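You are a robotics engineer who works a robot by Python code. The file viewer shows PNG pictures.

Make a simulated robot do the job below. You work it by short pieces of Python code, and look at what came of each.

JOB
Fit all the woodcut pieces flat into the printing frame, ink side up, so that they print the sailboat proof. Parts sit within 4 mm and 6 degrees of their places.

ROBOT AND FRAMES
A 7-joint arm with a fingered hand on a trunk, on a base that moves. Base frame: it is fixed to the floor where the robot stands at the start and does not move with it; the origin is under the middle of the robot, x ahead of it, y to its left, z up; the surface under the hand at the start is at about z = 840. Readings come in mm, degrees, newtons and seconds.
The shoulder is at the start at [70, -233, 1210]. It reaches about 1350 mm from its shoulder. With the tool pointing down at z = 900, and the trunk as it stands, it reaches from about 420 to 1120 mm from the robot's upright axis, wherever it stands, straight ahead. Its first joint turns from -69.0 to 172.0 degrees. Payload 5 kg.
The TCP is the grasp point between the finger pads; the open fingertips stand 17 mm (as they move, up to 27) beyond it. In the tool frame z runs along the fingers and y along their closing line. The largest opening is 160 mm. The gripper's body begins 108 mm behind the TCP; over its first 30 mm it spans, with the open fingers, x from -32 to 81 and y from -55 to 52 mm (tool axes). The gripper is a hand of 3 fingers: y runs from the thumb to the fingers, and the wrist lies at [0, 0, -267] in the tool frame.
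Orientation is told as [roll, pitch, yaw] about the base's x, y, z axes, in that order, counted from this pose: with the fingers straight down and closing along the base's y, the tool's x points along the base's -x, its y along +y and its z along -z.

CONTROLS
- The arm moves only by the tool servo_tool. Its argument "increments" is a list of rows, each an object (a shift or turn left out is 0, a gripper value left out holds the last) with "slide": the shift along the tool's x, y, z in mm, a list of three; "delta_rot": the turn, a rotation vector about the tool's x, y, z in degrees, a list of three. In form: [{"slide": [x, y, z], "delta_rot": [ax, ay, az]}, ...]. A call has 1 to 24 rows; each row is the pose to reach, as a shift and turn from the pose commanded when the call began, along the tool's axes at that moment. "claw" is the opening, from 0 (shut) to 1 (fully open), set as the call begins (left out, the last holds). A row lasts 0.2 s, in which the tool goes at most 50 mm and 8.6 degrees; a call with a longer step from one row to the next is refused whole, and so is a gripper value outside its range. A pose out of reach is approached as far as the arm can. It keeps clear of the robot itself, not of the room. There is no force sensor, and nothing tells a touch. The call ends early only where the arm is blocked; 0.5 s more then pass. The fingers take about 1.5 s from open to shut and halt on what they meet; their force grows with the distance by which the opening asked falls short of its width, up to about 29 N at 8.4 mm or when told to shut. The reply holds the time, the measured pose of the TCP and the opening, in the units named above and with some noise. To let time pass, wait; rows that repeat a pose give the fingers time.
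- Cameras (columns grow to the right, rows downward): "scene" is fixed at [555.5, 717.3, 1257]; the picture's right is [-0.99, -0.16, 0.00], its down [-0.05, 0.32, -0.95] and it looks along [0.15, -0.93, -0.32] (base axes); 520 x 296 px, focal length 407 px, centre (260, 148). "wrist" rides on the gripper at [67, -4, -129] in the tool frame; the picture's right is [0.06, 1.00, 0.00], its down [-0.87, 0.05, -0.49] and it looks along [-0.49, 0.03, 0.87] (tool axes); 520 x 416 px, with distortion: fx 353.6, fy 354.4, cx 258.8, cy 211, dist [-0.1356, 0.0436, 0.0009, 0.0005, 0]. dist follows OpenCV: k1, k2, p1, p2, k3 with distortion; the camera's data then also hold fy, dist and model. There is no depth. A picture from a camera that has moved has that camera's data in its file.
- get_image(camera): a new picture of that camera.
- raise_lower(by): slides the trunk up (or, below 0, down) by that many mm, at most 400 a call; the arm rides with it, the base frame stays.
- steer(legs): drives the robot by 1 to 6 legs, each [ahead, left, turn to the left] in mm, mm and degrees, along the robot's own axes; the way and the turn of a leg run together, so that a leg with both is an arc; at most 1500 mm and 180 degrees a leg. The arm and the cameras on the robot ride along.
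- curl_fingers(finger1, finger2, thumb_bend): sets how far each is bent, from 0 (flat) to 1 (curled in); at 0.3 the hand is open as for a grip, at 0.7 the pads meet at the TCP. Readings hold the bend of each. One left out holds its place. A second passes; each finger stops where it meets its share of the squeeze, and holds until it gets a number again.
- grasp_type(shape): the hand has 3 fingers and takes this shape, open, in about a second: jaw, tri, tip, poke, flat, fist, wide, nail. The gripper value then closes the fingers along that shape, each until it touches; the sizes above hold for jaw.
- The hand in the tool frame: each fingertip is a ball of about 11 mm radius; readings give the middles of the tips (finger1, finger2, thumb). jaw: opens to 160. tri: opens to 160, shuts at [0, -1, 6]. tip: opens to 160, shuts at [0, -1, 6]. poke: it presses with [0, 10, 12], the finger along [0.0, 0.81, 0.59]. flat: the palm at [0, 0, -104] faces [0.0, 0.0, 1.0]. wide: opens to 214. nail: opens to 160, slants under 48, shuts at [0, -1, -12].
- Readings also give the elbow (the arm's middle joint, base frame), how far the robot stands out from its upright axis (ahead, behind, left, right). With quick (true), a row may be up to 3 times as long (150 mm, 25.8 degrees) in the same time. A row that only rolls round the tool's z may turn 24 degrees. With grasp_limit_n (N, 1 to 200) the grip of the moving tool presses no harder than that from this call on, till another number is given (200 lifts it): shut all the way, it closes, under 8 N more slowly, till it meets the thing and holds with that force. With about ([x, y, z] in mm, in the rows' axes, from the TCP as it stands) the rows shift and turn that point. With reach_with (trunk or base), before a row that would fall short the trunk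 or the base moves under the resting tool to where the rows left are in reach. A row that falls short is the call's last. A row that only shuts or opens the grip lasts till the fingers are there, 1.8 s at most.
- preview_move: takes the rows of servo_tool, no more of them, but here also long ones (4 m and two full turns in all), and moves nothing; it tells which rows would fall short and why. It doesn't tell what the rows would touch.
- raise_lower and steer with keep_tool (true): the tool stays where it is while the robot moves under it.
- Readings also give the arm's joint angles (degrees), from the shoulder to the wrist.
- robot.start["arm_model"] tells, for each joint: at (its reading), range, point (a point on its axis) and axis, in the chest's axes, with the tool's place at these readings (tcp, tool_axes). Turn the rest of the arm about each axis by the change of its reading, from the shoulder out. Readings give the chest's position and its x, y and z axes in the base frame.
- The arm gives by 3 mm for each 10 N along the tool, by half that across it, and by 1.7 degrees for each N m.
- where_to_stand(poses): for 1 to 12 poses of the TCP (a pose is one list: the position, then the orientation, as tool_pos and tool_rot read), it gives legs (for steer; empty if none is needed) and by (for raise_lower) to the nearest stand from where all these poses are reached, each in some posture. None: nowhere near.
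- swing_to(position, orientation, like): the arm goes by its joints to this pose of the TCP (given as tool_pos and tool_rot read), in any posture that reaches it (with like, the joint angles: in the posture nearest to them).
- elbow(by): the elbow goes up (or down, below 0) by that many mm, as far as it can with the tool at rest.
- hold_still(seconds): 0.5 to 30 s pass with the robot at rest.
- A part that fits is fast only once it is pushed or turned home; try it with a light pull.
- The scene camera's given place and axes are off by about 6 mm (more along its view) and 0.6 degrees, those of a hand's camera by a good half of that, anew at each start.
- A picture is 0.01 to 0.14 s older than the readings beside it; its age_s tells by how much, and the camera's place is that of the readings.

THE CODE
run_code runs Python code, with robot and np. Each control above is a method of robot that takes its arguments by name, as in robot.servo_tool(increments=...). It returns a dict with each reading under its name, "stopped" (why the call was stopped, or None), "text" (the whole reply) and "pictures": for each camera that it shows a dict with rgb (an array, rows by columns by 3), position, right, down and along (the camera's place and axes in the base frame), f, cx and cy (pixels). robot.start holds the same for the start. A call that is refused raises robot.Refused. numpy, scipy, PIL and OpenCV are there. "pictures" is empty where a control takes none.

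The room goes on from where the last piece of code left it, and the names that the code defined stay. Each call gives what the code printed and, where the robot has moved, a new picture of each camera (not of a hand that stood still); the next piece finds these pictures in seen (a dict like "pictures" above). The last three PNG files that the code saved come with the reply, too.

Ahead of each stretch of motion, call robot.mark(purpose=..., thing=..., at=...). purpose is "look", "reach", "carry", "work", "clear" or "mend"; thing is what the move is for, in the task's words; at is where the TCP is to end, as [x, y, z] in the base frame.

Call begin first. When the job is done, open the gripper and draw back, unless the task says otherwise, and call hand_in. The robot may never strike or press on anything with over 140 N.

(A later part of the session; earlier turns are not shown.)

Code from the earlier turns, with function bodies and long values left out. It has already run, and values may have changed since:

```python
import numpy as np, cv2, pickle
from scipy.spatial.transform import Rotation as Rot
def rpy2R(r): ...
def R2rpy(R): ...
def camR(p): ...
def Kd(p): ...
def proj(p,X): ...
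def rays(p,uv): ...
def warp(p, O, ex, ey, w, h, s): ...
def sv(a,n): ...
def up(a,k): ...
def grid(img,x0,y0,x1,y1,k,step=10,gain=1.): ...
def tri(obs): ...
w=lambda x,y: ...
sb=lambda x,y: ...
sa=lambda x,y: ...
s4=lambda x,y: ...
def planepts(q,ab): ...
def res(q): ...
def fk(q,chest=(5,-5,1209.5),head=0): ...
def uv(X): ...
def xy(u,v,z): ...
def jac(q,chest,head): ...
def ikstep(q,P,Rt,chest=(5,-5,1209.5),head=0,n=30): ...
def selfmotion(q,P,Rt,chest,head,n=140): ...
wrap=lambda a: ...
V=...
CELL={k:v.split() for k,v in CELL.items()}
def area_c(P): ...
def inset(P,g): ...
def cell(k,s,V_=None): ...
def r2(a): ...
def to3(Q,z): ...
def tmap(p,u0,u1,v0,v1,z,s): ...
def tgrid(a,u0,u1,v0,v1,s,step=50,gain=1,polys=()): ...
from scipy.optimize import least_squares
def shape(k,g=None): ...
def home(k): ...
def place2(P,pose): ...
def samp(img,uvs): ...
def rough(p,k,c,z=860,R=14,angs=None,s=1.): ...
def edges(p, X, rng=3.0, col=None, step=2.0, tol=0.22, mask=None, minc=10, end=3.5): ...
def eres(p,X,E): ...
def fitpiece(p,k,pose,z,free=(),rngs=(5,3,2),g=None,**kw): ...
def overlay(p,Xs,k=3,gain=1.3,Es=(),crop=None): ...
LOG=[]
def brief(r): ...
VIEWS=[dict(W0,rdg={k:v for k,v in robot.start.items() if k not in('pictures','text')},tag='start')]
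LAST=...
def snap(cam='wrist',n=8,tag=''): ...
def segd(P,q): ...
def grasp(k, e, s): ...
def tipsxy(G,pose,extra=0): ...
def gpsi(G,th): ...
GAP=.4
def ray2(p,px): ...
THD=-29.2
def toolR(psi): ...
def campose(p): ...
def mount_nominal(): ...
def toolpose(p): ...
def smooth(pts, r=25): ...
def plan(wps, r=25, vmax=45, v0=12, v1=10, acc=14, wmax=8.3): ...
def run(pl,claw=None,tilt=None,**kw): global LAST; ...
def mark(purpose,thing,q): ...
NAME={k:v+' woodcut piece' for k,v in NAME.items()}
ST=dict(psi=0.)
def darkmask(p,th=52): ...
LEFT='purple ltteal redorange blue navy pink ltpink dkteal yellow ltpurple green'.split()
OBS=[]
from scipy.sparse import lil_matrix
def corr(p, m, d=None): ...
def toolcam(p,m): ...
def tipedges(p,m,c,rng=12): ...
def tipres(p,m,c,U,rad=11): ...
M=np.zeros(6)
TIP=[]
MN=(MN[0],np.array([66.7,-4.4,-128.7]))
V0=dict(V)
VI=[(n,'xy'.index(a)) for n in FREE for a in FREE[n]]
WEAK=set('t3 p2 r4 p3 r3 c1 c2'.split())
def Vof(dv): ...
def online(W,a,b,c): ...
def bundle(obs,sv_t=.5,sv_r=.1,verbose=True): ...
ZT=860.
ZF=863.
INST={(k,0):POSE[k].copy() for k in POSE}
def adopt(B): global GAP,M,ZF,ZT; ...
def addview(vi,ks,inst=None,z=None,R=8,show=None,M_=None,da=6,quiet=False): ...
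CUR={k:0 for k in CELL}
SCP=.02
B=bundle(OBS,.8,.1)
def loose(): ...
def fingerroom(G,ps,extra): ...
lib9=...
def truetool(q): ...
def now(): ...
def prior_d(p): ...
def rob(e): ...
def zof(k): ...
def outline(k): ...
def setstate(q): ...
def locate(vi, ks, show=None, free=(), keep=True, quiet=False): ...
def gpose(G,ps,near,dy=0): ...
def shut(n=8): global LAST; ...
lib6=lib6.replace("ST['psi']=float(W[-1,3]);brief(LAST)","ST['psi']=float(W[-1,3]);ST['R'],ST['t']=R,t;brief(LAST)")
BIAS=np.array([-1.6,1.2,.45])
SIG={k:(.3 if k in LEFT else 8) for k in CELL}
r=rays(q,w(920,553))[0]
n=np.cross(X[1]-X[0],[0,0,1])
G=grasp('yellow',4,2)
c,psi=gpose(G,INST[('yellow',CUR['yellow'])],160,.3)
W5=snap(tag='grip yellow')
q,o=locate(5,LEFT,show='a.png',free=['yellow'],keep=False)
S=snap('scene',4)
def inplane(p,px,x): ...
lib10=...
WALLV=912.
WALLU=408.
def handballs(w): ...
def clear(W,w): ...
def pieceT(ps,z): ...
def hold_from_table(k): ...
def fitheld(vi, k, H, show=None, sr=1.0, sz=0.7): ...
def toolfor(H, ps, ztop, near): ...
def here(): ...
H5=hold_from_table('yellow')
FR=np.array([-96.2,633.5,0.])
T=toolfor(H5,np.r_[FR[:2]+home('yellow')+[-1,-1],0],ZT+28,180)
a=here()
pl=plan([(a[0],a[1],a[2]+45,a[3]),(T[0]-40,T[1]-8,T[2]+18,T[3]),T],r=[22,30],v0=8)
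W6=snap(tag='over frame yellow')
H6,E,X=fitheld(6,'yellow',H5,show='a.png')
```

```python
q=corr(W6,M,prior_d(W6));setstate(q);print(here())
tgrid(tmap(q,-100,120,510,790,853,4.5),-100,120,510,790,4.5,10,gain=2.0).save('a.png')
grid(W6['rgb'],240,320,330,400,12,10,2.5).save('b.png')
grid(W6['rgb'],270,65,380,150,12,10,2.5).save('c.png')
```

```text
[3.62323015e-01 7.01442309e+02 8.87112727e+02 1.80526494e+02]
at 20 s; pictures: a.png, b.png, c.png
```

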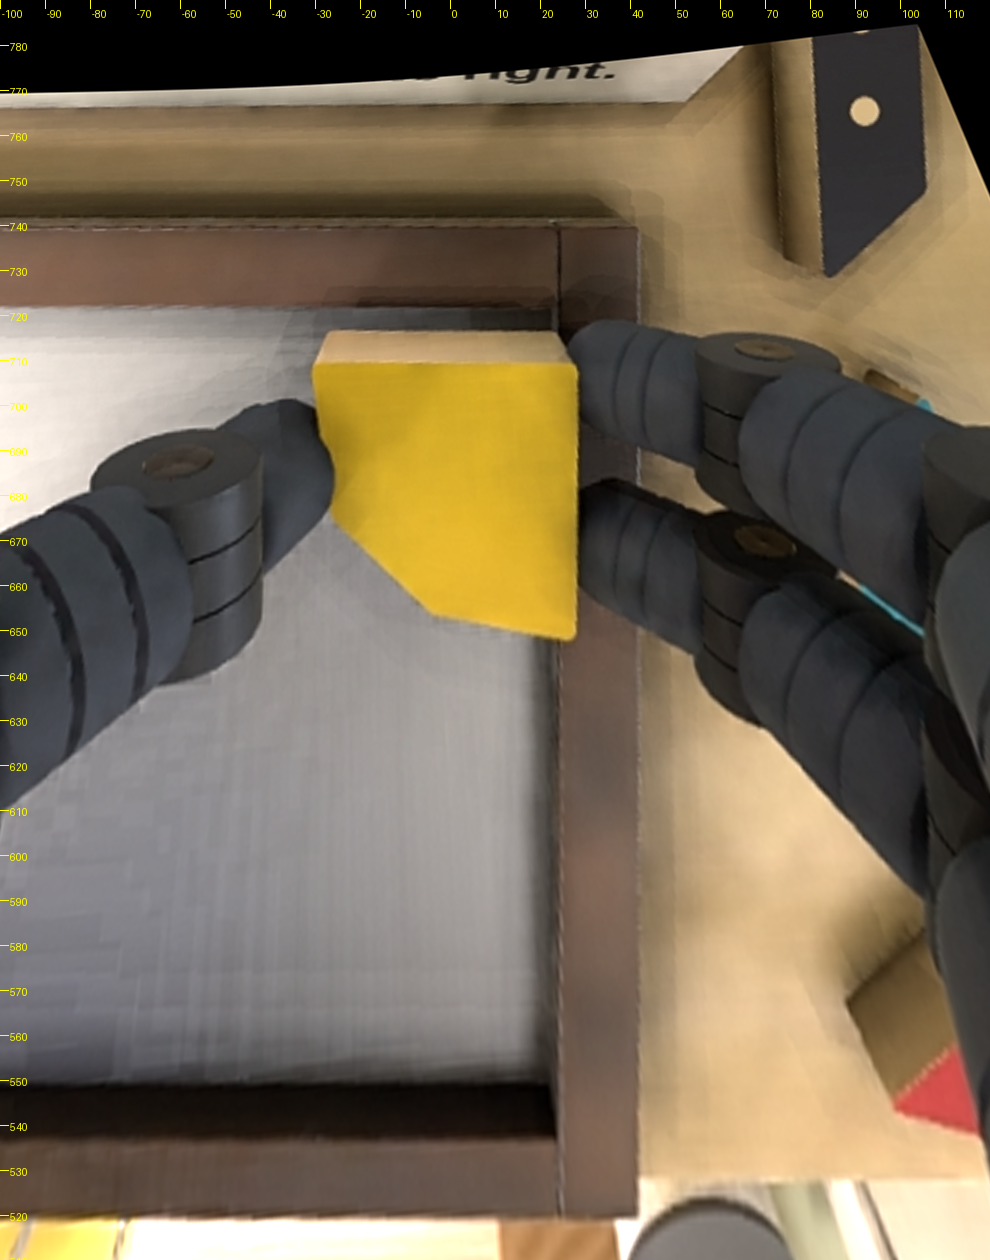

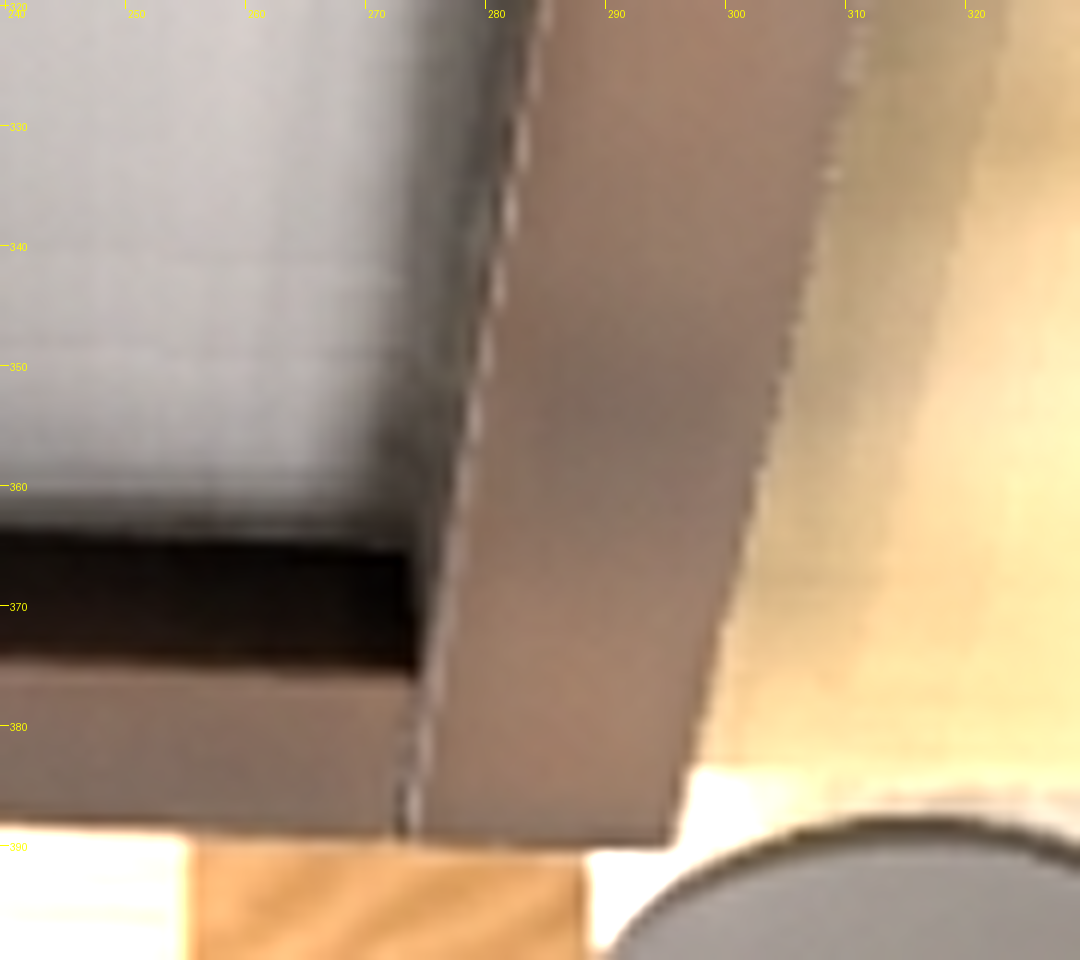

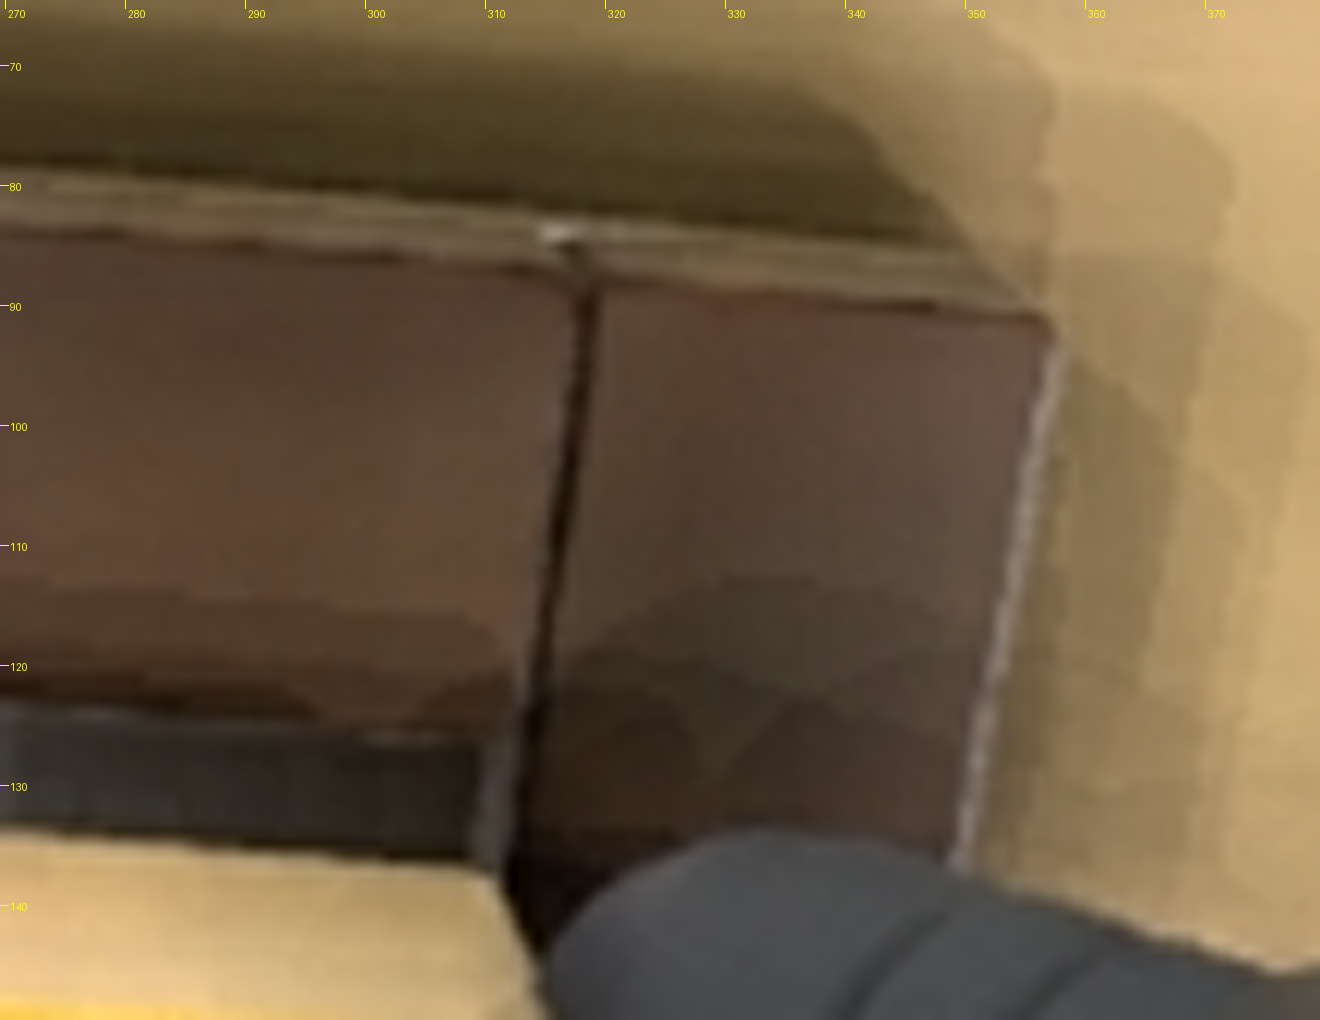

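```python
lib11=r'''
# FP: centre u,v, angle, inner width, inner depth, rim width, rim z, floor z
def frect(F,kind):
    w,h=F[3]/2+(F[5] if kind==1 else 0),F[4]/2+(F[5] if kind==1 else 0)
    return to3(place2(np.array([[-w,-h],[w,-h],[w,h],[-w,h]]),F),F[7] if kind==2 else F[6])
def prism_mask(q,X,down,m=None,grow=3):
    U=proj(q,np.vstack([np.linspace(X[i],X[(i+1)%len(X)],5) for i in range(len(X))]));Y=np.vstack([np.linspace(X[i],X[(i+1)%len(X)],5) for i in range(len(X))])+down
    U=np.vstack([U,proj(q,Y)]);U=U[U[:,0]>-5000];a=np.zeros((416,520),np.uint8)
    if len(U)>2: cv2.fillConvexPoly(a,cv2.convexHull(np.clip(U,-2000,2000).astype(np.int32)),1)
    a=cv2.dilate(a,np.ones((2*grow+1,)*2,np.uint8))>0
    return a if m is None else a|m
def fingermask(p,grow=1.5):
    q=toolcam(p,M);a=np.zeros((416,520),np.uint8);T=np.array(p['rdg']['fingertips']);
    for j,t in enumerate(T):
        s=1 if j<2 else -1;tip=abs(t[1]);kn=(59 if j<2 else 64)+.4*(tip-31);dj=tip+.45*(kn-tip)+(3 if j<2 else -3)
        ch=np.array([[t[0],t[1],t[2],12.5],[t[0],s*dj,-15,14],[t[0],s*kn,-50,16],[t[0],s*40,-100,15]])
        for A,B in zip(ch[:-1],ch[1:]):
            for c in np.linspace(A,B,8):
                d=c[:3]-q['position'];d/=np.linalg.norm(d);e1=np.cross(d,[1,0,0]);e1/=np.linalg.norm(e1);e2=np.cross(d,e1);an=np.linspace(0,6.283,16)[:,None]
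                U=proj(q,c[:3]+(c[3]+grow)*(np.cos(an)*e1+np.sin(an)*e2));U=U[U[:,0]>-5000]
                if len(U)>2: cv2.fillConvexPoly(a,cv2.convexHull(np.clip(U,-2000,2000).astype(np.int32)),1)
    return a>0
def fedges(q,F,kind,rng,mask,step=4):
    X=frect(F,kind);out=[];ss=np.arange(-rng-1.5,rng+1.51,.25);cen=X.mean(0)
    for i in range(4):
        A,B=X[i],X[(i+1)%4];nn=(A+B)/2-cen;nn/=np.linalg.norm(nn)
        if kind==2:
            if (q['position']-A)@nn>-30: continue
        ts=np.linspace(.015,.985,70);P=A+ts[:,None]*(B-A);U=proj(q,P);d=proj(q,P+(B-A)*1e-3)-U;d/=np.linalg.norm(d,axis=1)[:,None]+1e-12;n=np.c_[d[:,1],-d[:,0]]
        for j in range(len(ts)):
            if not(6<U[j,0]<514 and 6<U[j,1]<410) or mask[int(U[j,1]),int(U[j,0])]: continue
            if kind!=1 and ((i==2 and ts[j]>.89) or (i==3 and ts[j]<.14)): continue
            c=np.mean([samp(q['rgb'],U[j]+o*d[j]+ss[:,None]*n[j]) for o in(-1.5,-.5,.5,1.5)],0);c=np.sqrt(c.clip(0)+3)
            g=np.linalg.norm(c[6:]-c[:-6],axis=1);s_=ss[3:-3];m=(g*np.exp(-(s_/(1.6*rng))**2))[3:-3].argmax()+3
            if g[m]<.8 or g[m]<g[m-1] or g[m]<g[m+1]: continue
            ww=(g[m-3:m+4]-g[m-3:m+4].min())**2+1e-9;out.append([i,ts[j],*(U[j]+n[j]*(ww@s_[m-3:m+4])/ww.sum()),*n[j],g[m]])
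    return np.array(out).reshape(-1,7)
def occl(p,q,heldX=None,skip=None):
    m=fingermask(p)
    if heldX is not None: m=prism_mask(toolcam(p,M),heldX,np.array([0,0,18.]),m)
    return m
'''
open('lib11.py','w').write(lib11);exec(lib11)
FP=np.array([-96.2,633.5,0,243.1,182.6,17.5,853.,844.5])
FOBS=[]
for vi,F in((0,FP),(1,FP+[.3,0,0,0,0,0,0,0]),(6,np.array([-97.4,629.5,0,243.1,185,17.7,853,844.4]))):
    p=VIEWS[vi];q=corr(p,M,B['views'][vi] if vi<4 else prior_d(p));m=occl(p,q,X if vi==6 else None);Es=[]
    for kind in(0,1,2):
        if kind==2 and vi<2: continue
        E=fedges(q,F,kind,2,m);FOBS.append((vi,kind,E));Es.append(E);r=eres(q,frect(F,kind),E)
        print(vi,kind,[(int((E[:,0]==i).sum()),round(float(np.median(r[E[:,0]==i])),2)) for i in range(4) if (E[:,0]==i).any()])
    qq=dict(q);qq['rgb']=q['rgb']*(1-.4*m[...,None])
    overlay(qq,[],3,2,Es=Es).save({0:'a',1:'b',6:'c'}[vi]+'.png')
INST[('hull',0)]=np.array([92,793.,90])
for vi in(0,1,6):
    p=VIEWS[vi];q=corr(p,M,B['views'][vi] if vi<4 else prior_d(p));m=fingermask(p)
    f=fitpiece(q,'hull',INST[('hull',0)],ZT,mask=m,col=samp(p['rgb'],proj(q,xy(90,752,ZT))[None])[0],rngs=(6,3,2));print(vi,f['x'].round(2),f['n'],f['rms'])
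    if vi!=1: OBS.append((vi,'hull',0,f['E']))
```

```text
0 0 [(8, -0.14), (13, -0.2), (41, -0.48), (61, 0.03)]
0 1 [(4, 0.13), (15, 0.12), (62, 0.09), (60, 0.37)]
1 0 [(34, -0.1), (56, -0.09), (26, 0.26)]
1 1 [(31, -0.47), (44, -0.0), (38, 0.25)]
6 0 [(30, 0.08), (40, 0.04), (28, -0.19)]
6 1 [(35, 0.11), (35, -0.17), (33, -0.09)]
6 2 [(22, -0.7)]
0 [8.9050e+01 7.9441e+02 9.2870e+01 8.5737e+02 2.7000e-01] [39 10 35  3] 0.21586694993550642
1 [8.8920e+01 7.9474e+02 9.3330e+01 8.5737e+02 2.7000e-01] [16  7  9  0] 0.19662230998285754
6 [9.0510e+01 7.9466e+02 9.3130e+01 8.5737e+02 2.7000e-01] [ 0 31  0  0] 0.1387999049360224
at 20 s; pictures: a.png, b.png, c.png
```

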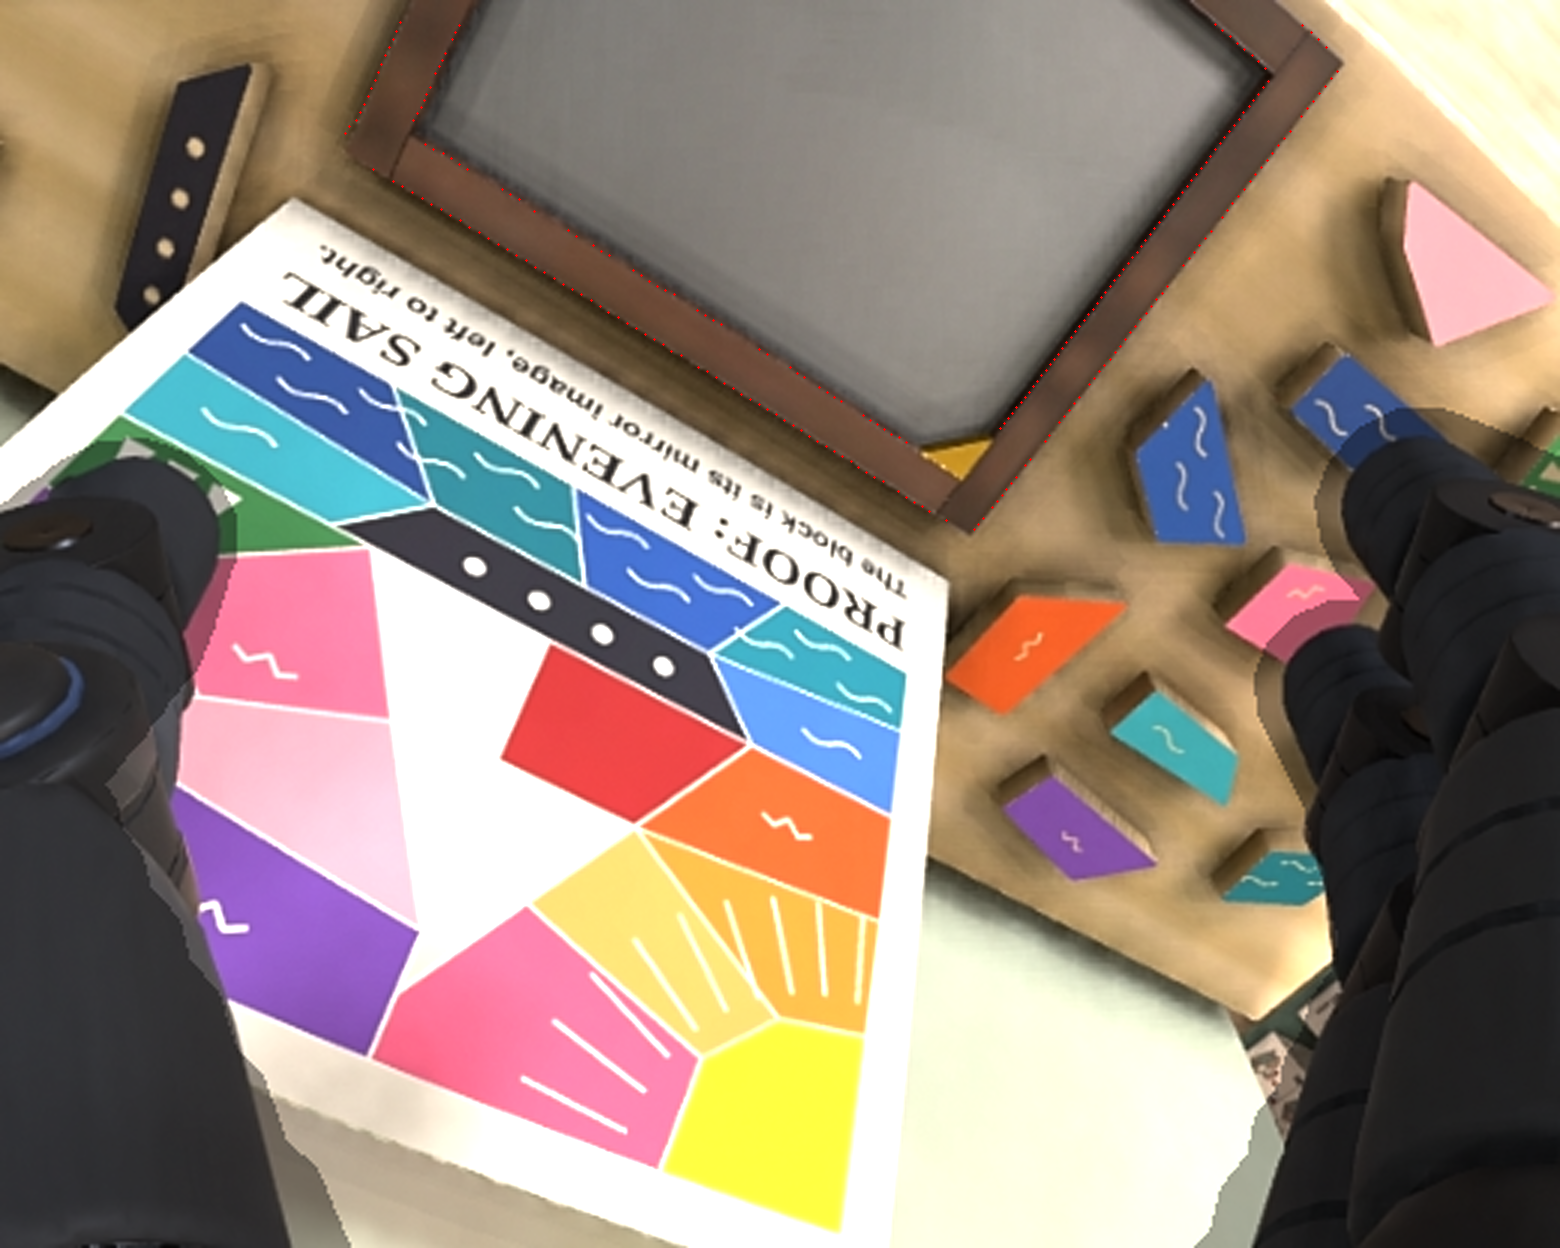

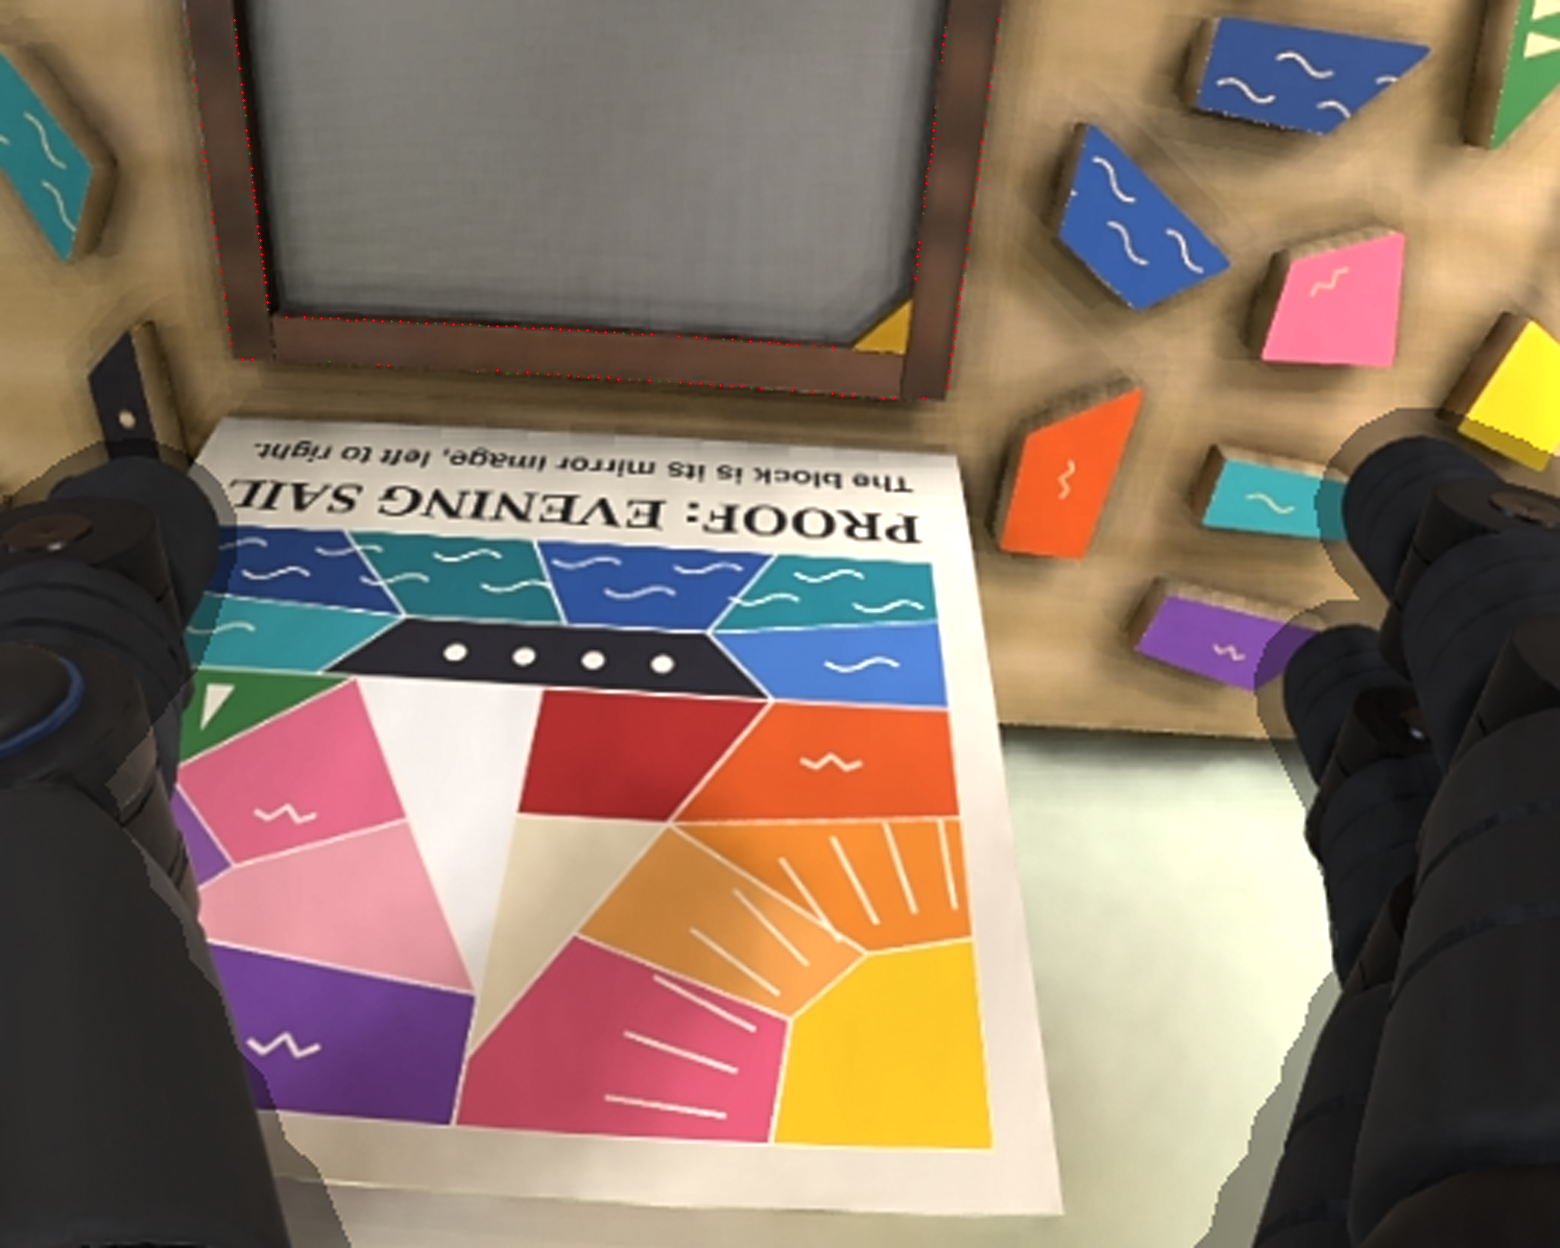

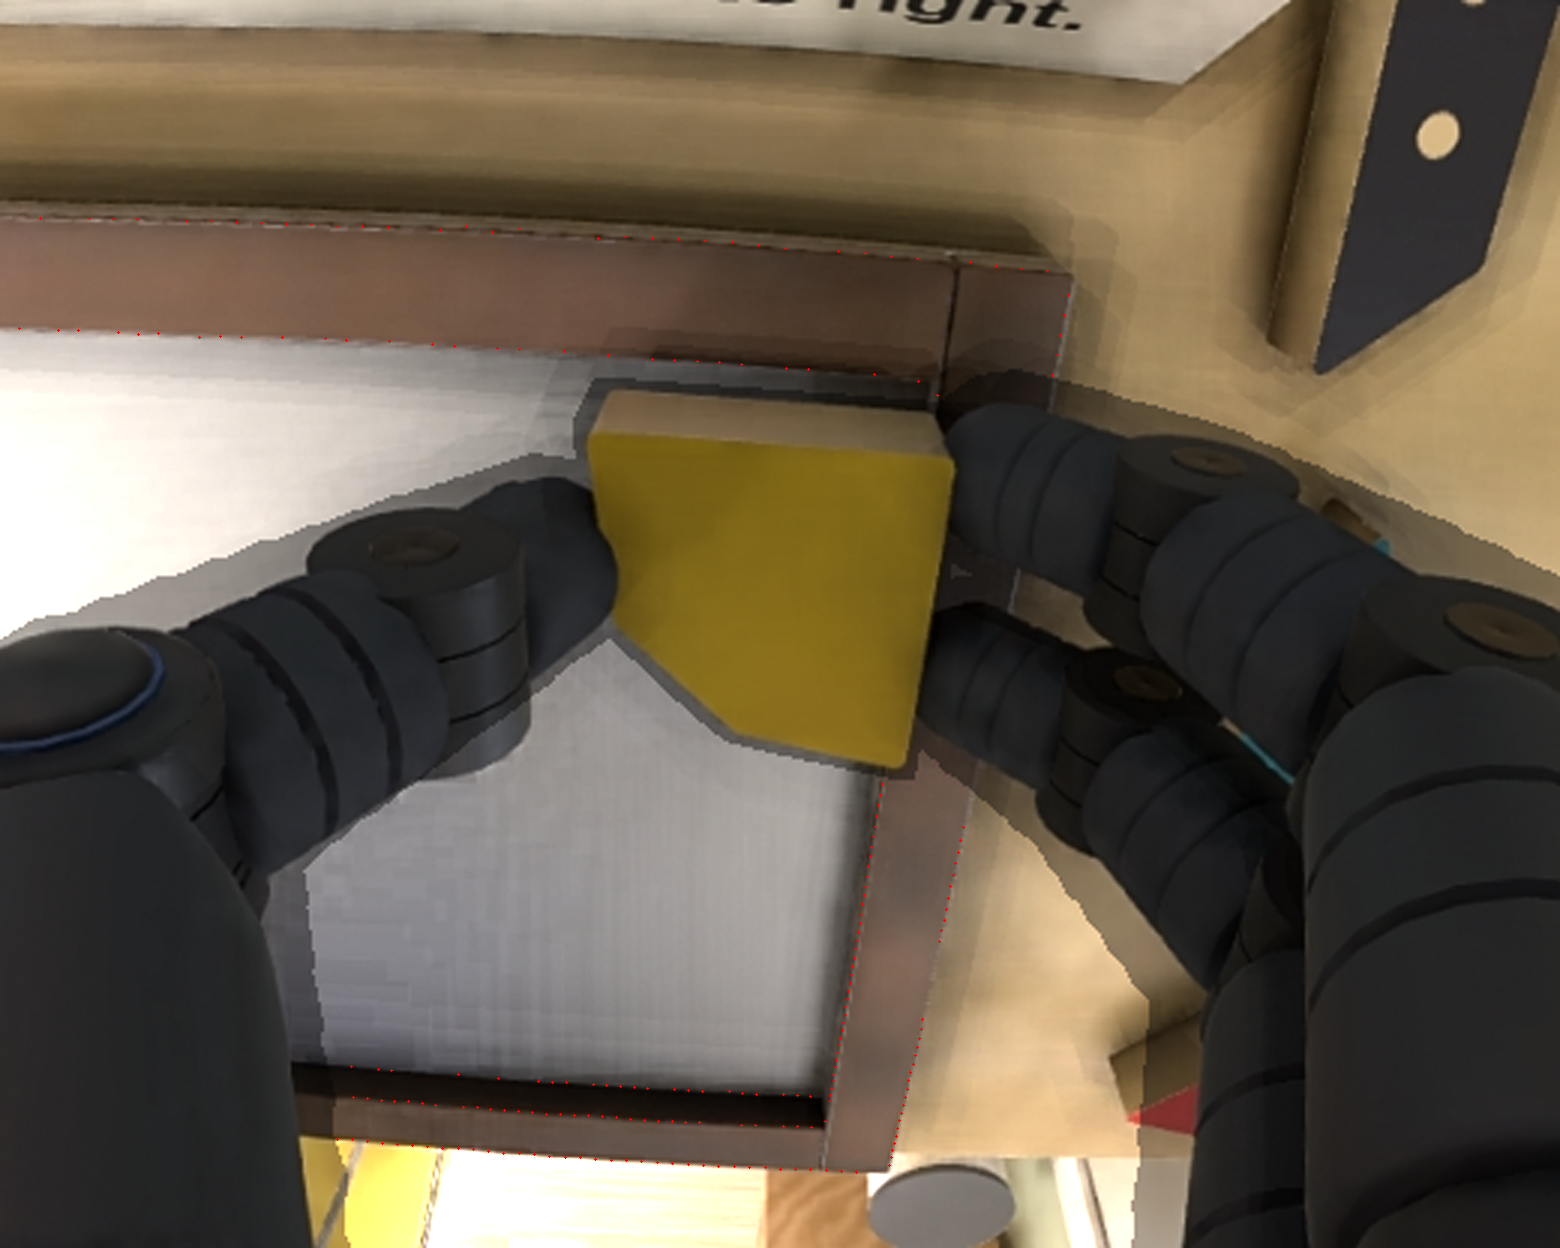

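```python
lib12=r'''
from scipy.optimize._numdiff import approx_derivative,group_columns
def bundle(obs,fobs,sv_t=.7,sv_r=.07,verbose=True,its=14,nshow=8):
    vs=sorted({o[0] for o in obs}|{o[0] for o in fobs});ins=sorted({(o[1],o[2]) for o in obs});nv=len(VI)
    o_f=10+nv;o_v=o_f+8;o_i=o_v+6*len(vs);D0=np.array([prior_d(VIEWS[v]) for v in vs])
    x0=np.r_[M,ZT,ZF,GAP,0,[V[n][a]-V0[n][a] for n,a in VI],FP,np.ravel([VIEWS[v].get('d',d) for v,d in zip(vs,D0)]),np.concatenate([INST[i] for i in ins])]
    vx={v:o_v+6*j for j,v in enumerate(vs)};ix={i:o_i+3*j for j,i in enumerate(ins)};cache={}
    def memo(key,xs,fn):
        b=xs.tobytes();c=cache.get(key)
        if c is None or c[0]!=b: c=(b,fn());cache[key]=c
        return c[1]
    def f(x,sp=None):
        W=Vof(x[10:o_f]);cams={v:memo(('c',v),np.r_[x[:6],x[j:j+6]],lambda:corr(VIEWS[v],x[:6],x[j:j+6])) for v,j in vx.items()};r=[];sh={}
        for vi,k,n,E in obs:
            if k not in sh: P=cell(k,1.,W)*(1+x[9]/100);sh[k]=inset(P,x[8])-area_c(P)[1]
            j=ix[(k,n)];e=eres(cams[vi],to3(place2(sh[k],x[j:j+3]),x[7] if n>=100 else x[6]),E)/.4;r.append(rob(e)*.7)
            if sp is not None: sp.append((len(e),list(range(10))+[10+a for a,(nm,_) in enumerate(VI) if nm in CELL[k] or nm in('t2','j2')]+list(range(vx[vi],vx[vi]+6))+[j,j+1,j+2]))
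        for vi,kind,E in fobs:
            e=eres(cams[vi],frect(x[o_f:o_v],kind),E)/.5;r.append(rob(e)*.6)
            if sp is not None: sp.append((len(e),list(range(6))+list(range(o_f,o_v))+list(range(vx[vi],vx[vi]+6))))
        for vi,c,U in TIP:
            e=tipres(VIEWS[vi],x[:6],c,U)/.7;r.append(.25*rob(e))
            if sp is not None: sp.append((len(e),list(range(6))))
        pr=np.r_[x[:3]/.4,x[3:6]/3,(x[6]-860)/10,(x[7]-863)/10,x[9]/SCP,x[10:o_f]/[1.5 if n in WEAK else .35 for n,a in VI]]
        for v_,c in zip(pr,[0,1,2,3,4,5,6,7,9]+list(range(10,o_f))):
            r.append([v_])
            if sp is not None: sp.append((1,[c]))
        for t in(('m1','j1','j2'),('m1','j2','h1'),('m2','w2','w1')):
            r.append([online(W,*t)/.03])
            if sp is not None: sp.append((1,[10+a for a,(nm,_) in enumerate(VI) if nm in t or nm=='t2']))
        r.append([(x[o_f+3]-x[o_f+4]-60*(1+x[9]/100))/.3,(x[o_f+7]-x[o_f+6]+9)/2])
        if sp is not None: sp.append((2,[9]+list(range(o_f,o_v))))
        for j,v in enumerate(vs):
            r.append((x[vx[v]:vx[v]+6]-D0[j])/np.r_[[sv_r]*3,[sv_t]*3])
            if sp is not None: sp.append((6,list(range(vx[v],vx[v]+6))))
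        return np.concatenate(r)
    sp=[];r=f(x0,sp);S=lil_matrix((len(r),len(x0)),dtype=int);a=0
    for n,c in sp: S[a:a+n,c]=1;a+=n
    S=S.tocsr();gr=group_columns(S);x=x0.copy();lam=1e-4
    for it in range(its):
        J=approx_derivative(f,x,method='2-point',abs_step=1e-4,sparsity=(S,gr),f0=r);H=(J.T@J).toarray();g=J.T@r
        for tr in range(6):
            dx=-np.linalg.solve(H+lam*np.eye(len(x)),g);r1=f(x+dx)
            if r1@r1<r@r: lam/=5;break
            lam=max(lam*20,.1)
        else: break
        dc=r@r-r1@r1;x+=dx;r=r1
        if dc<.2: break
    sd=np.sqrt(np.diag(np.linalg.inv(H+1e-6*np.eye(len(x)))))
    out=dict(M=x[:6],ZT=x[6],ZF=x[7],GAP=x[8],scale=x[9],V=Vof(x[10:o_f]),dv=x[10:o_f],FP=x[o_f:o_v],views={v:x[j:j+6] for v,j in vx.items()},inst={i:x[j:j+3] for i,j in ix.items()})
    if verbose:
        L=lambda a:np.round(a,2).tolist()
        print('cost',round(r@r),len(r),'M',L(x[:6]),L(sd[:6]),'ZT,ZF,g,scale',L(x[6:10]),L(sd[6:10]));print('frame',L(out['FP']),L(sd[o_f:o_v]))
        print({n+'xy'[a]:round(float(d-V[n][a]+V0[n][a]),2) for (n,a),d in zip(VI,out['dv']) if abs(d-V[n][a]+V0[n][a])>.12})
        for j in list(range(len(vs)))[-nshow:]: print(' view',vs[j],VIEWS[vs[j]]['tag'],L(out['views'][vs[j]]-D0[j]))
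    return out
def adopt(B):
    global M,ZT,ZF,GAP,FP
    M=B['M'].copy();ZT=B['ZT'];ZF=B['ZF'];GAP=B['GAP'];FP=B['FP'].copy()
    V.update({n:tuple(a) for n,a in B['V'].items()});INST.update({i:a.copy() for i,a in B['inst'].items()})
    for v,d in B['views'].items(): VIEWS[v]['d']=d.copy()
'''
open('lib12.py','w').write(lib12);exec(lib12)
INST[('hull',0)]=np.array([89,794.5,93])
print([(o[0],o[1],o[2]) for o in OBS if o[0]>=4])
import time;t0=time.time()
B=bundle(OBS,FOBS);print(time.time()-t0)
SCP=2;B2=bundle(OBS,FOBS);SCP=.02
```

```text
[(4, 'pink', 1), (4, 'yellow', 1), (4, 'ltpurple', 0), (4, 'green', 0), (6, 'hull', 0)]
cost 413 3744 M [-0.22, -0.14, -0.08, 1.07, 0.82, 2.75] [0.05, 0.07, 0.1, 0.38, 0.48, 0.92] ZT,ZF,g,scale [858.53, 863.0, 0.34, 0.0] [1.06, 10.0, 0.03, 0.02]
frame [-96.85, 632.52, -0.11, 241.63, 181.59, 17.47, 855.96, 849.46] [0.41, 0.47, 0.11, 0.47, 0.46, 0.09, 1.17, 1.66]
{'w1x': -0.21, 'w2y': -0.22, 'p1y': -0.22, 't3x': -0.25}
 view 0 start [-0.01, -0.06, 0.02, 0.13, -0.15, 0.32]
 view 1 stand [0.0, 0.02, 0.05, 0.26, 0.83, -0.09]
 view 2 way [0.02, -0.08, 0.01, 0.69, -0.58, 0.58]
 view 3 hover yellow [-0.03, 0.05, -0.06, -0.74, 0.26, -0.12]
 view 4 at yellow [-0.02, 0.02, 0.01, -0.13, -0.3, 0.49]
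 view 6 over frame yellow [-0.05, -0.08, -0.04, -0.17, -0.08, -1.15]
13.678368330001831
cost 309 3744 M [-0.26, -0.15, -0.04, 0.95, 0.46, 2.71] [0.05, 0.07, 0.09, 0.38, 0.47, 0.91] ZT,ZF,g,scale [858.07, 863.0, 0.39, 0.34] [1.06, 10.0, 0.07, 0.36]
frame [-96.73, 632.36, -0.18, 242.02, 181.8, 17.53, 855.04, 845.99] [0.42, 0.47, 0.11, 0.48, 0.45, 0.08, 1.15, 1.17]
{'w1x': -0.21, 'w2y': -0.21, 'p1y': -0.22, 't3x': -0.28, 'p3x': -0.15}
 view 0 start [-0.01, -0.05, 0.01, -0.01, -0.17, 0.23]
 view 1 stand [0.01, 0.02, 0.03, 0.19, 0.83, -0.21]
 view 2 way [0.01, -0.08, 0.01, 0.74, -0.49, 0.49]
 view 3 hover yellow [-0.04, 0.03, -0.06, -0.65, 0.31, -0.23]
 view 4 at yellow [-0.03, 0.01, 0.01, -0.1, -0.17, 0.31]
 view 6 over frame yellow [-0.03, -0.02, -0.01, -0.11, -0.32, -0.58]
at 20 s; pictures: none, as the robot has not moved
```

```python
adopt(B2);B=bundle(OBS,FOBS);adopt(B);B=bundle(OBS,FOBS,verbose=True);adopt(B)
lib13=r'''
from scipy.optimize import linprog
def contacts():
    ks=list(CELL);P={k:cell(k,1.) for k in ks};out=[]
    for a in ks:
        for i in range(len(P[a])):
            A,B=P[a][i],P[a][(i+1)%len(P[a])];L=np.linalg.norm(B-A);t=(B-A)/L;n=np.array([t[1],-t[0]]);found=False
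            for b in ks:
                if b==a: continue
                for j in range(len(P[b])):
                    C_,D=P[b][j],P[b][(j+1)%len(P[b])]
                    if abs((C_-A)@n)<.4 and abs((D-A)@n)<.4 and (D-C_)@t<0:
                        lo,hi=max(0,(D-A)@t),min(L,(C_-A)@t)
                        if hi-lo>2: found=True;out+=[(a,b,A+t*s,n) for s in(lo+1,hi-1)]
            if not found: out+=[(a,None,A+t*s,n) for s in(1,L-1)]
    return out
def dev(k,ps=None):
    ps=INST[(k,CUR[k])] if ps is None else ps
    return np.r_[r2(-FP[2])@(ps[:2]-FP[:2])-home(k),wrap(ps[2]-FP[2])]
def undev(k,d): return np.r_[FP[:2]+r2(FP[2])@(home(k)+d[:2]),FP[2]+d[2]]
def railgap(n): return GAP+abs(n[0])*((FP[3]-240)/2-BEV)*(abs(n[0])>.9)+abs(n[1])*((FP[4]-180)/2-BEV)*(abs(n[1])>.9)+(GOLD if abs(n).max()<.9 else 0)
def layout(order,gmin=.3,grail=.45,fixed=None,cmax=2.,lim=2.4,off=2.5,push=0.):
    CT=contacts();H={k:home(k) for k in CELL};fx={k:dev(k) for k in CELL if CUR[k]>=100} if fixed is None else fixed
    ix={k:9*i for i,k in enumerate(order)};nS=400;N=9*len(order)+1+nS;A=[];b=[];ns=0;T=9*len(order)
    co=lambda k,p,n:np.r_[n,np.radians(1)*(n[1]*(p-H[k])[0]-n[0]*(p-H[k])[1])]
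    for a,o,p,n in CT:
        if a not in ix: continue
        if o is not None and not(o in fx or (o in ix and ix[o]<ix[a])): continue
        for ins in(0,1):
            r=np.zeros(N);r[ix[a]:ix[a]+3]=co(a,p,n);g=railgap(n) if o is None else 2*GAP
            if ins: r[ix[a]+3:ix[a]+5]=n;r[ix[a]+5]=1
            else: g-=grail if o is None else gmin;r[T+1+ns]=-1;ns+=1
            if o in fx: g+=co(o,p,n)@fx[o]
            elif o is not None: r[ix[o]:ix[o]+3]=-co(o,p,n)
            A.append(r);b.append(g)
    c=np.zeros(N);bd=[(0,None)]*N;c[T]=-3;bd[T]=(None,cmax);c[T+1:]=4
    for k,i in ix.items():
        bd[i:i+9]=[(-lim,lim),(-lim,lim),(-1.5,1.5),(-off,off),(-off,off),(None,cmax),(0,None),(0,None),(0,None)];c[i+5]=-.2;c[i+6:i+9]=[.01,.01,.6]
        r=np.zeros(N);r[T]=1;r[i+5]=-1;A.append(r);b.append(0)
        for j in range(3):
            for s in(1,-1): r=np.zeros(N);r[i+j]=s;r[i+6+j]=-1;A.append(r);b.append(0)
    s=linprog(c,np.array(A),np.array(b),bounds=bd,method='highs');x=s.x
    return {k:dict(d=x[i:i+3],off=x[i+3:i+5],c=x[i+5]) for k,i in ix.items()},x[T],x[T+1:].sum()
def showlay(L):
    print('least entry room',round(L[1],2),'violations',round(L[2],2));print('; '.join(f"{k} {np.round(a['d'],1).tolist()} c{a['c']:.1f}" for k,a in L[0].items()))
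def gaps(k,d,others=None):
    out={};H={j:home(j) for j in CELL};co=lambda k,p,n:np.r_[n,np.radians(1)*(n[1]*(p-H[k])[0]-n[0]*(p-H[k])[1])]
    for a,o,p,n in contacts():
        if a!=k or (o is not None and CUR[o]<100): continue
        g=(railgap(n) if o is None else 2*GAP+co(o,p,n)@dev(o))-co(a,p,n)@d
        out.setdefault(o or 'rail'+str(np.round(n).astype(int).tolist()),[]).append(round(float(g),2))
    return out
'''
open('lib13.py','w').write(lib13);exec(lib13);BEV=.15;GOLD=.5
for order in('yellow pinkray dkpurple purple ltpurple ltpink ltorange dkorange cream white pink green red redorange ltteal ltblue hull navy dkteal blue teal',
 'yellow dkpurple purple pinkray ltpurple ltpink ltorange dkorange green pink redorange cream white red ltteal ltblue hull navy teal dkteal blue',
 'yellow pinkray dkpurple purple ltorange dkorange cream ltpink ltpurple redorange red pink white green ltblue hull ltteal teal navy dkteal blue'):
    showlay(layout(order.split()))
```

```text
cost 310 3744 M [-0.26, -0.16, -0.03, 1.03, 0.63, 2.46] [0.05, 0.07, 0.09, 0.37, 0.48, 0.91] ZT,ZF,g,scale [858.54, 863.0, 0.33, 0.0] [1.06, 10.0, 0.03, 0.02]
frame [-96.82, 632.32, -0.19, 241.9, 181.81, 17.52, 855.44, 846.39] [0.41, 0.47, 0.11, 0.46, 0.46, 0.08, 1.15, 1.17]
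{}
 view 0 start [-0.01, -0.04, 0.02, 0.02, -0.14, 0.18]
 view 1 stand [0.01, 0.02, 0.04, 0.18, 0.82, -0.29]
 view 2 way [0.01, -0.08, 0.01, 0.77, -0.52, 0.48]
 view 3 hover yellow [-0.04, 0.03, -0.06, -0.74, 0.24, -0.21]
 view 4 at yellow [-0.03, 0.01, 0.01, -0.14, -0.23, 0.36]
 view 6 over frame yellow [-0.02, -0.02, -0.02, -0.05, -0.17, -0.49]
cost 310 3744 M [-0.26, -0.16, -0.03, 1.03, 0.64, 2.43] [0.05, 0.07, 0.09, 0.37, 0.48, 0.91] ZT,ZF,g,scale [858.57, 863.0, 0.33, 0.0] [1.06, 10.0, 0.03, 0.02]
frame [-96.82, 632.32, -0.19, 241.91, 181.81, 17.52, 855.47, 846.41] [0.41, 0.47, 0.11, 0.46, 0.46, 0.08, 1.15, 1.17]
{}
 view 0 start [-0.01, -0.04, 0.02, 0.02, -0.14, 0.17]
 view 1 stand [0.01, 0.02, 0.04, 0.18, 0.82, -0.29]
 view 2 way [0.01, -0.08, 0.01, 0.77, -0.52, 0.48]
 view 3 hover yellow [-0.04, 0.03, -0.06, -0.74, 0.24, -0.21]
 view 4 at yellow [-0.03, 0.01, 0.01, -0.14, -0.23, 0.36]
 view 6 over frame yellow [-0.02, -0.02, -0.02, -0.05, -0.17, -0.49]
least entry room 1.19 violations 0.0
yellow [0.7, 0.6, -0.0] c2.0; pinkray [1.1, 0.6, -0.0] c2.0; dkpurple [0.1, 0.6, -0.0] c2.0; purple [-0.4, 0.5, -0.0] c1.8; ltpurple [-0.7, 0.8, 0.0] c2.0; ltpink [-0.0, 0.9, -0.0] c2.0; ltorange [0.7, 0.9, -0.0] c2.0; dkorange [0.3, 1.1, -0.0] c1.8; cream [1.4, 0.5, -0.0] c2.0; white [-0.5, 0.9, -0.0] c2.0; pink [-0.0, 0.9, -0.0] c1.2; green [-0.0, 0.9, -0.0] c2.0; red [-0.8, 0.9, -0.0] c2.0; redorange [-0.0, -0.0, -0.0] c1.2; ltteal [-0.7, 0.4, -0.0] c2.0; ltblue [0.7, 0.3, -0.0] c2.0; hull [-0.0, 1.2, -0.0] c1.2; navy [-0.0, 0.8, -0.0] c1.2; dkteal [-1.1, -0.0, -0.0] c1.5; blue [-1.8, -0.6, -0.0] c1.5; teal [-0.0, -0.0, -0.0] c1.2
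least entry room 1.27 violations 0.0
yellow [0.7, 0.6, -0.0] c2.0; dkpurple [0.1, 0.6, -0.0] c2.0; purple [-0.3, 0.6, -0.0] c2.0; pinkray [1.1, 0.6, -0.0] c1.3; ltpurple [-0.7, 0.8, -0.0] c2.0; ltpink [-0.1, 1.0, -0.0] c2.0; ltorange [0.9, 1.0, -0.0] c2.0; dkorange [-0.0, 0.7, -0.0] c2.0; green [-0.6, 1.2, -0.0] c2.0; pink [0.1, 1.3, -0.0] c1.3; redorange [0.7, 1.0, -0.0] c2.0; cream [1.4, 0.8, -0.0] c1.9; white [-0.4, 1.2, -0.0] c2.0; red [-0.0, 1.2, -0.0] c1.8; ltteal [-0.7, 0.6, -0.0] c2.0; ltblue [0.7, 0.4, -0.0] c2.0; hull [-0.0, 1.6, -0.0] c1.3; navy [-0.7, 1.0, -0.0] c1.3; teal [-0.0, 0.8, -0.0] c1.3; dkteal [-2.2, -0.3, -0.0] c1.7; blue [-0.0, -0.0, -0.0] c1.6
least entry room 1.77 violations 0.0
yellow [0.7, 0.6, -0.0] c2.0; pinkray [1.1, 0.6, -0.0] c2.0; dkpurple [0.0, 0.6, -0.0] c2.0; purple [-0.4, 0.6, -0.0] c1.8; ltorange [0.9, 1.0, -0.0] c2.0; dkorange [0.4, 1.1, -0.0] c1.8; cream [1.1, 1.1, -0.0] c1.9; ltpink [-0.1, 1.0, -0.0] c2.0; ltpurple [-0.0, 0.9, -0.0] c1.9; redorange [0.7, 1.4, -0.0] c2.0; red [1.1, 1.4, -0.0] c2.0; pink [0.1, 1.3, -0.0] c2.0; white [-0.0, 1.4, -0.0] c1.8; green [0.6, 1.4, -0.0] c2.0; ltblue [0.7, 1.8, -0.0] c2.0; hull [0.1, 1.8, -0.0] c2.0; ltteal [-0.0, 1.8, -0.0] c1.8; teal [-0.0, 2.2, -0.0] c2.0; navy [-0.0, 1.7, -0.0] c1.9; dkteal [-1.9, -0.0, -0.0] c1.8; blue [-0.0, -0.0, -0.0] c1.8
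at 20 s; pictures: none, as the robot has not moved
```

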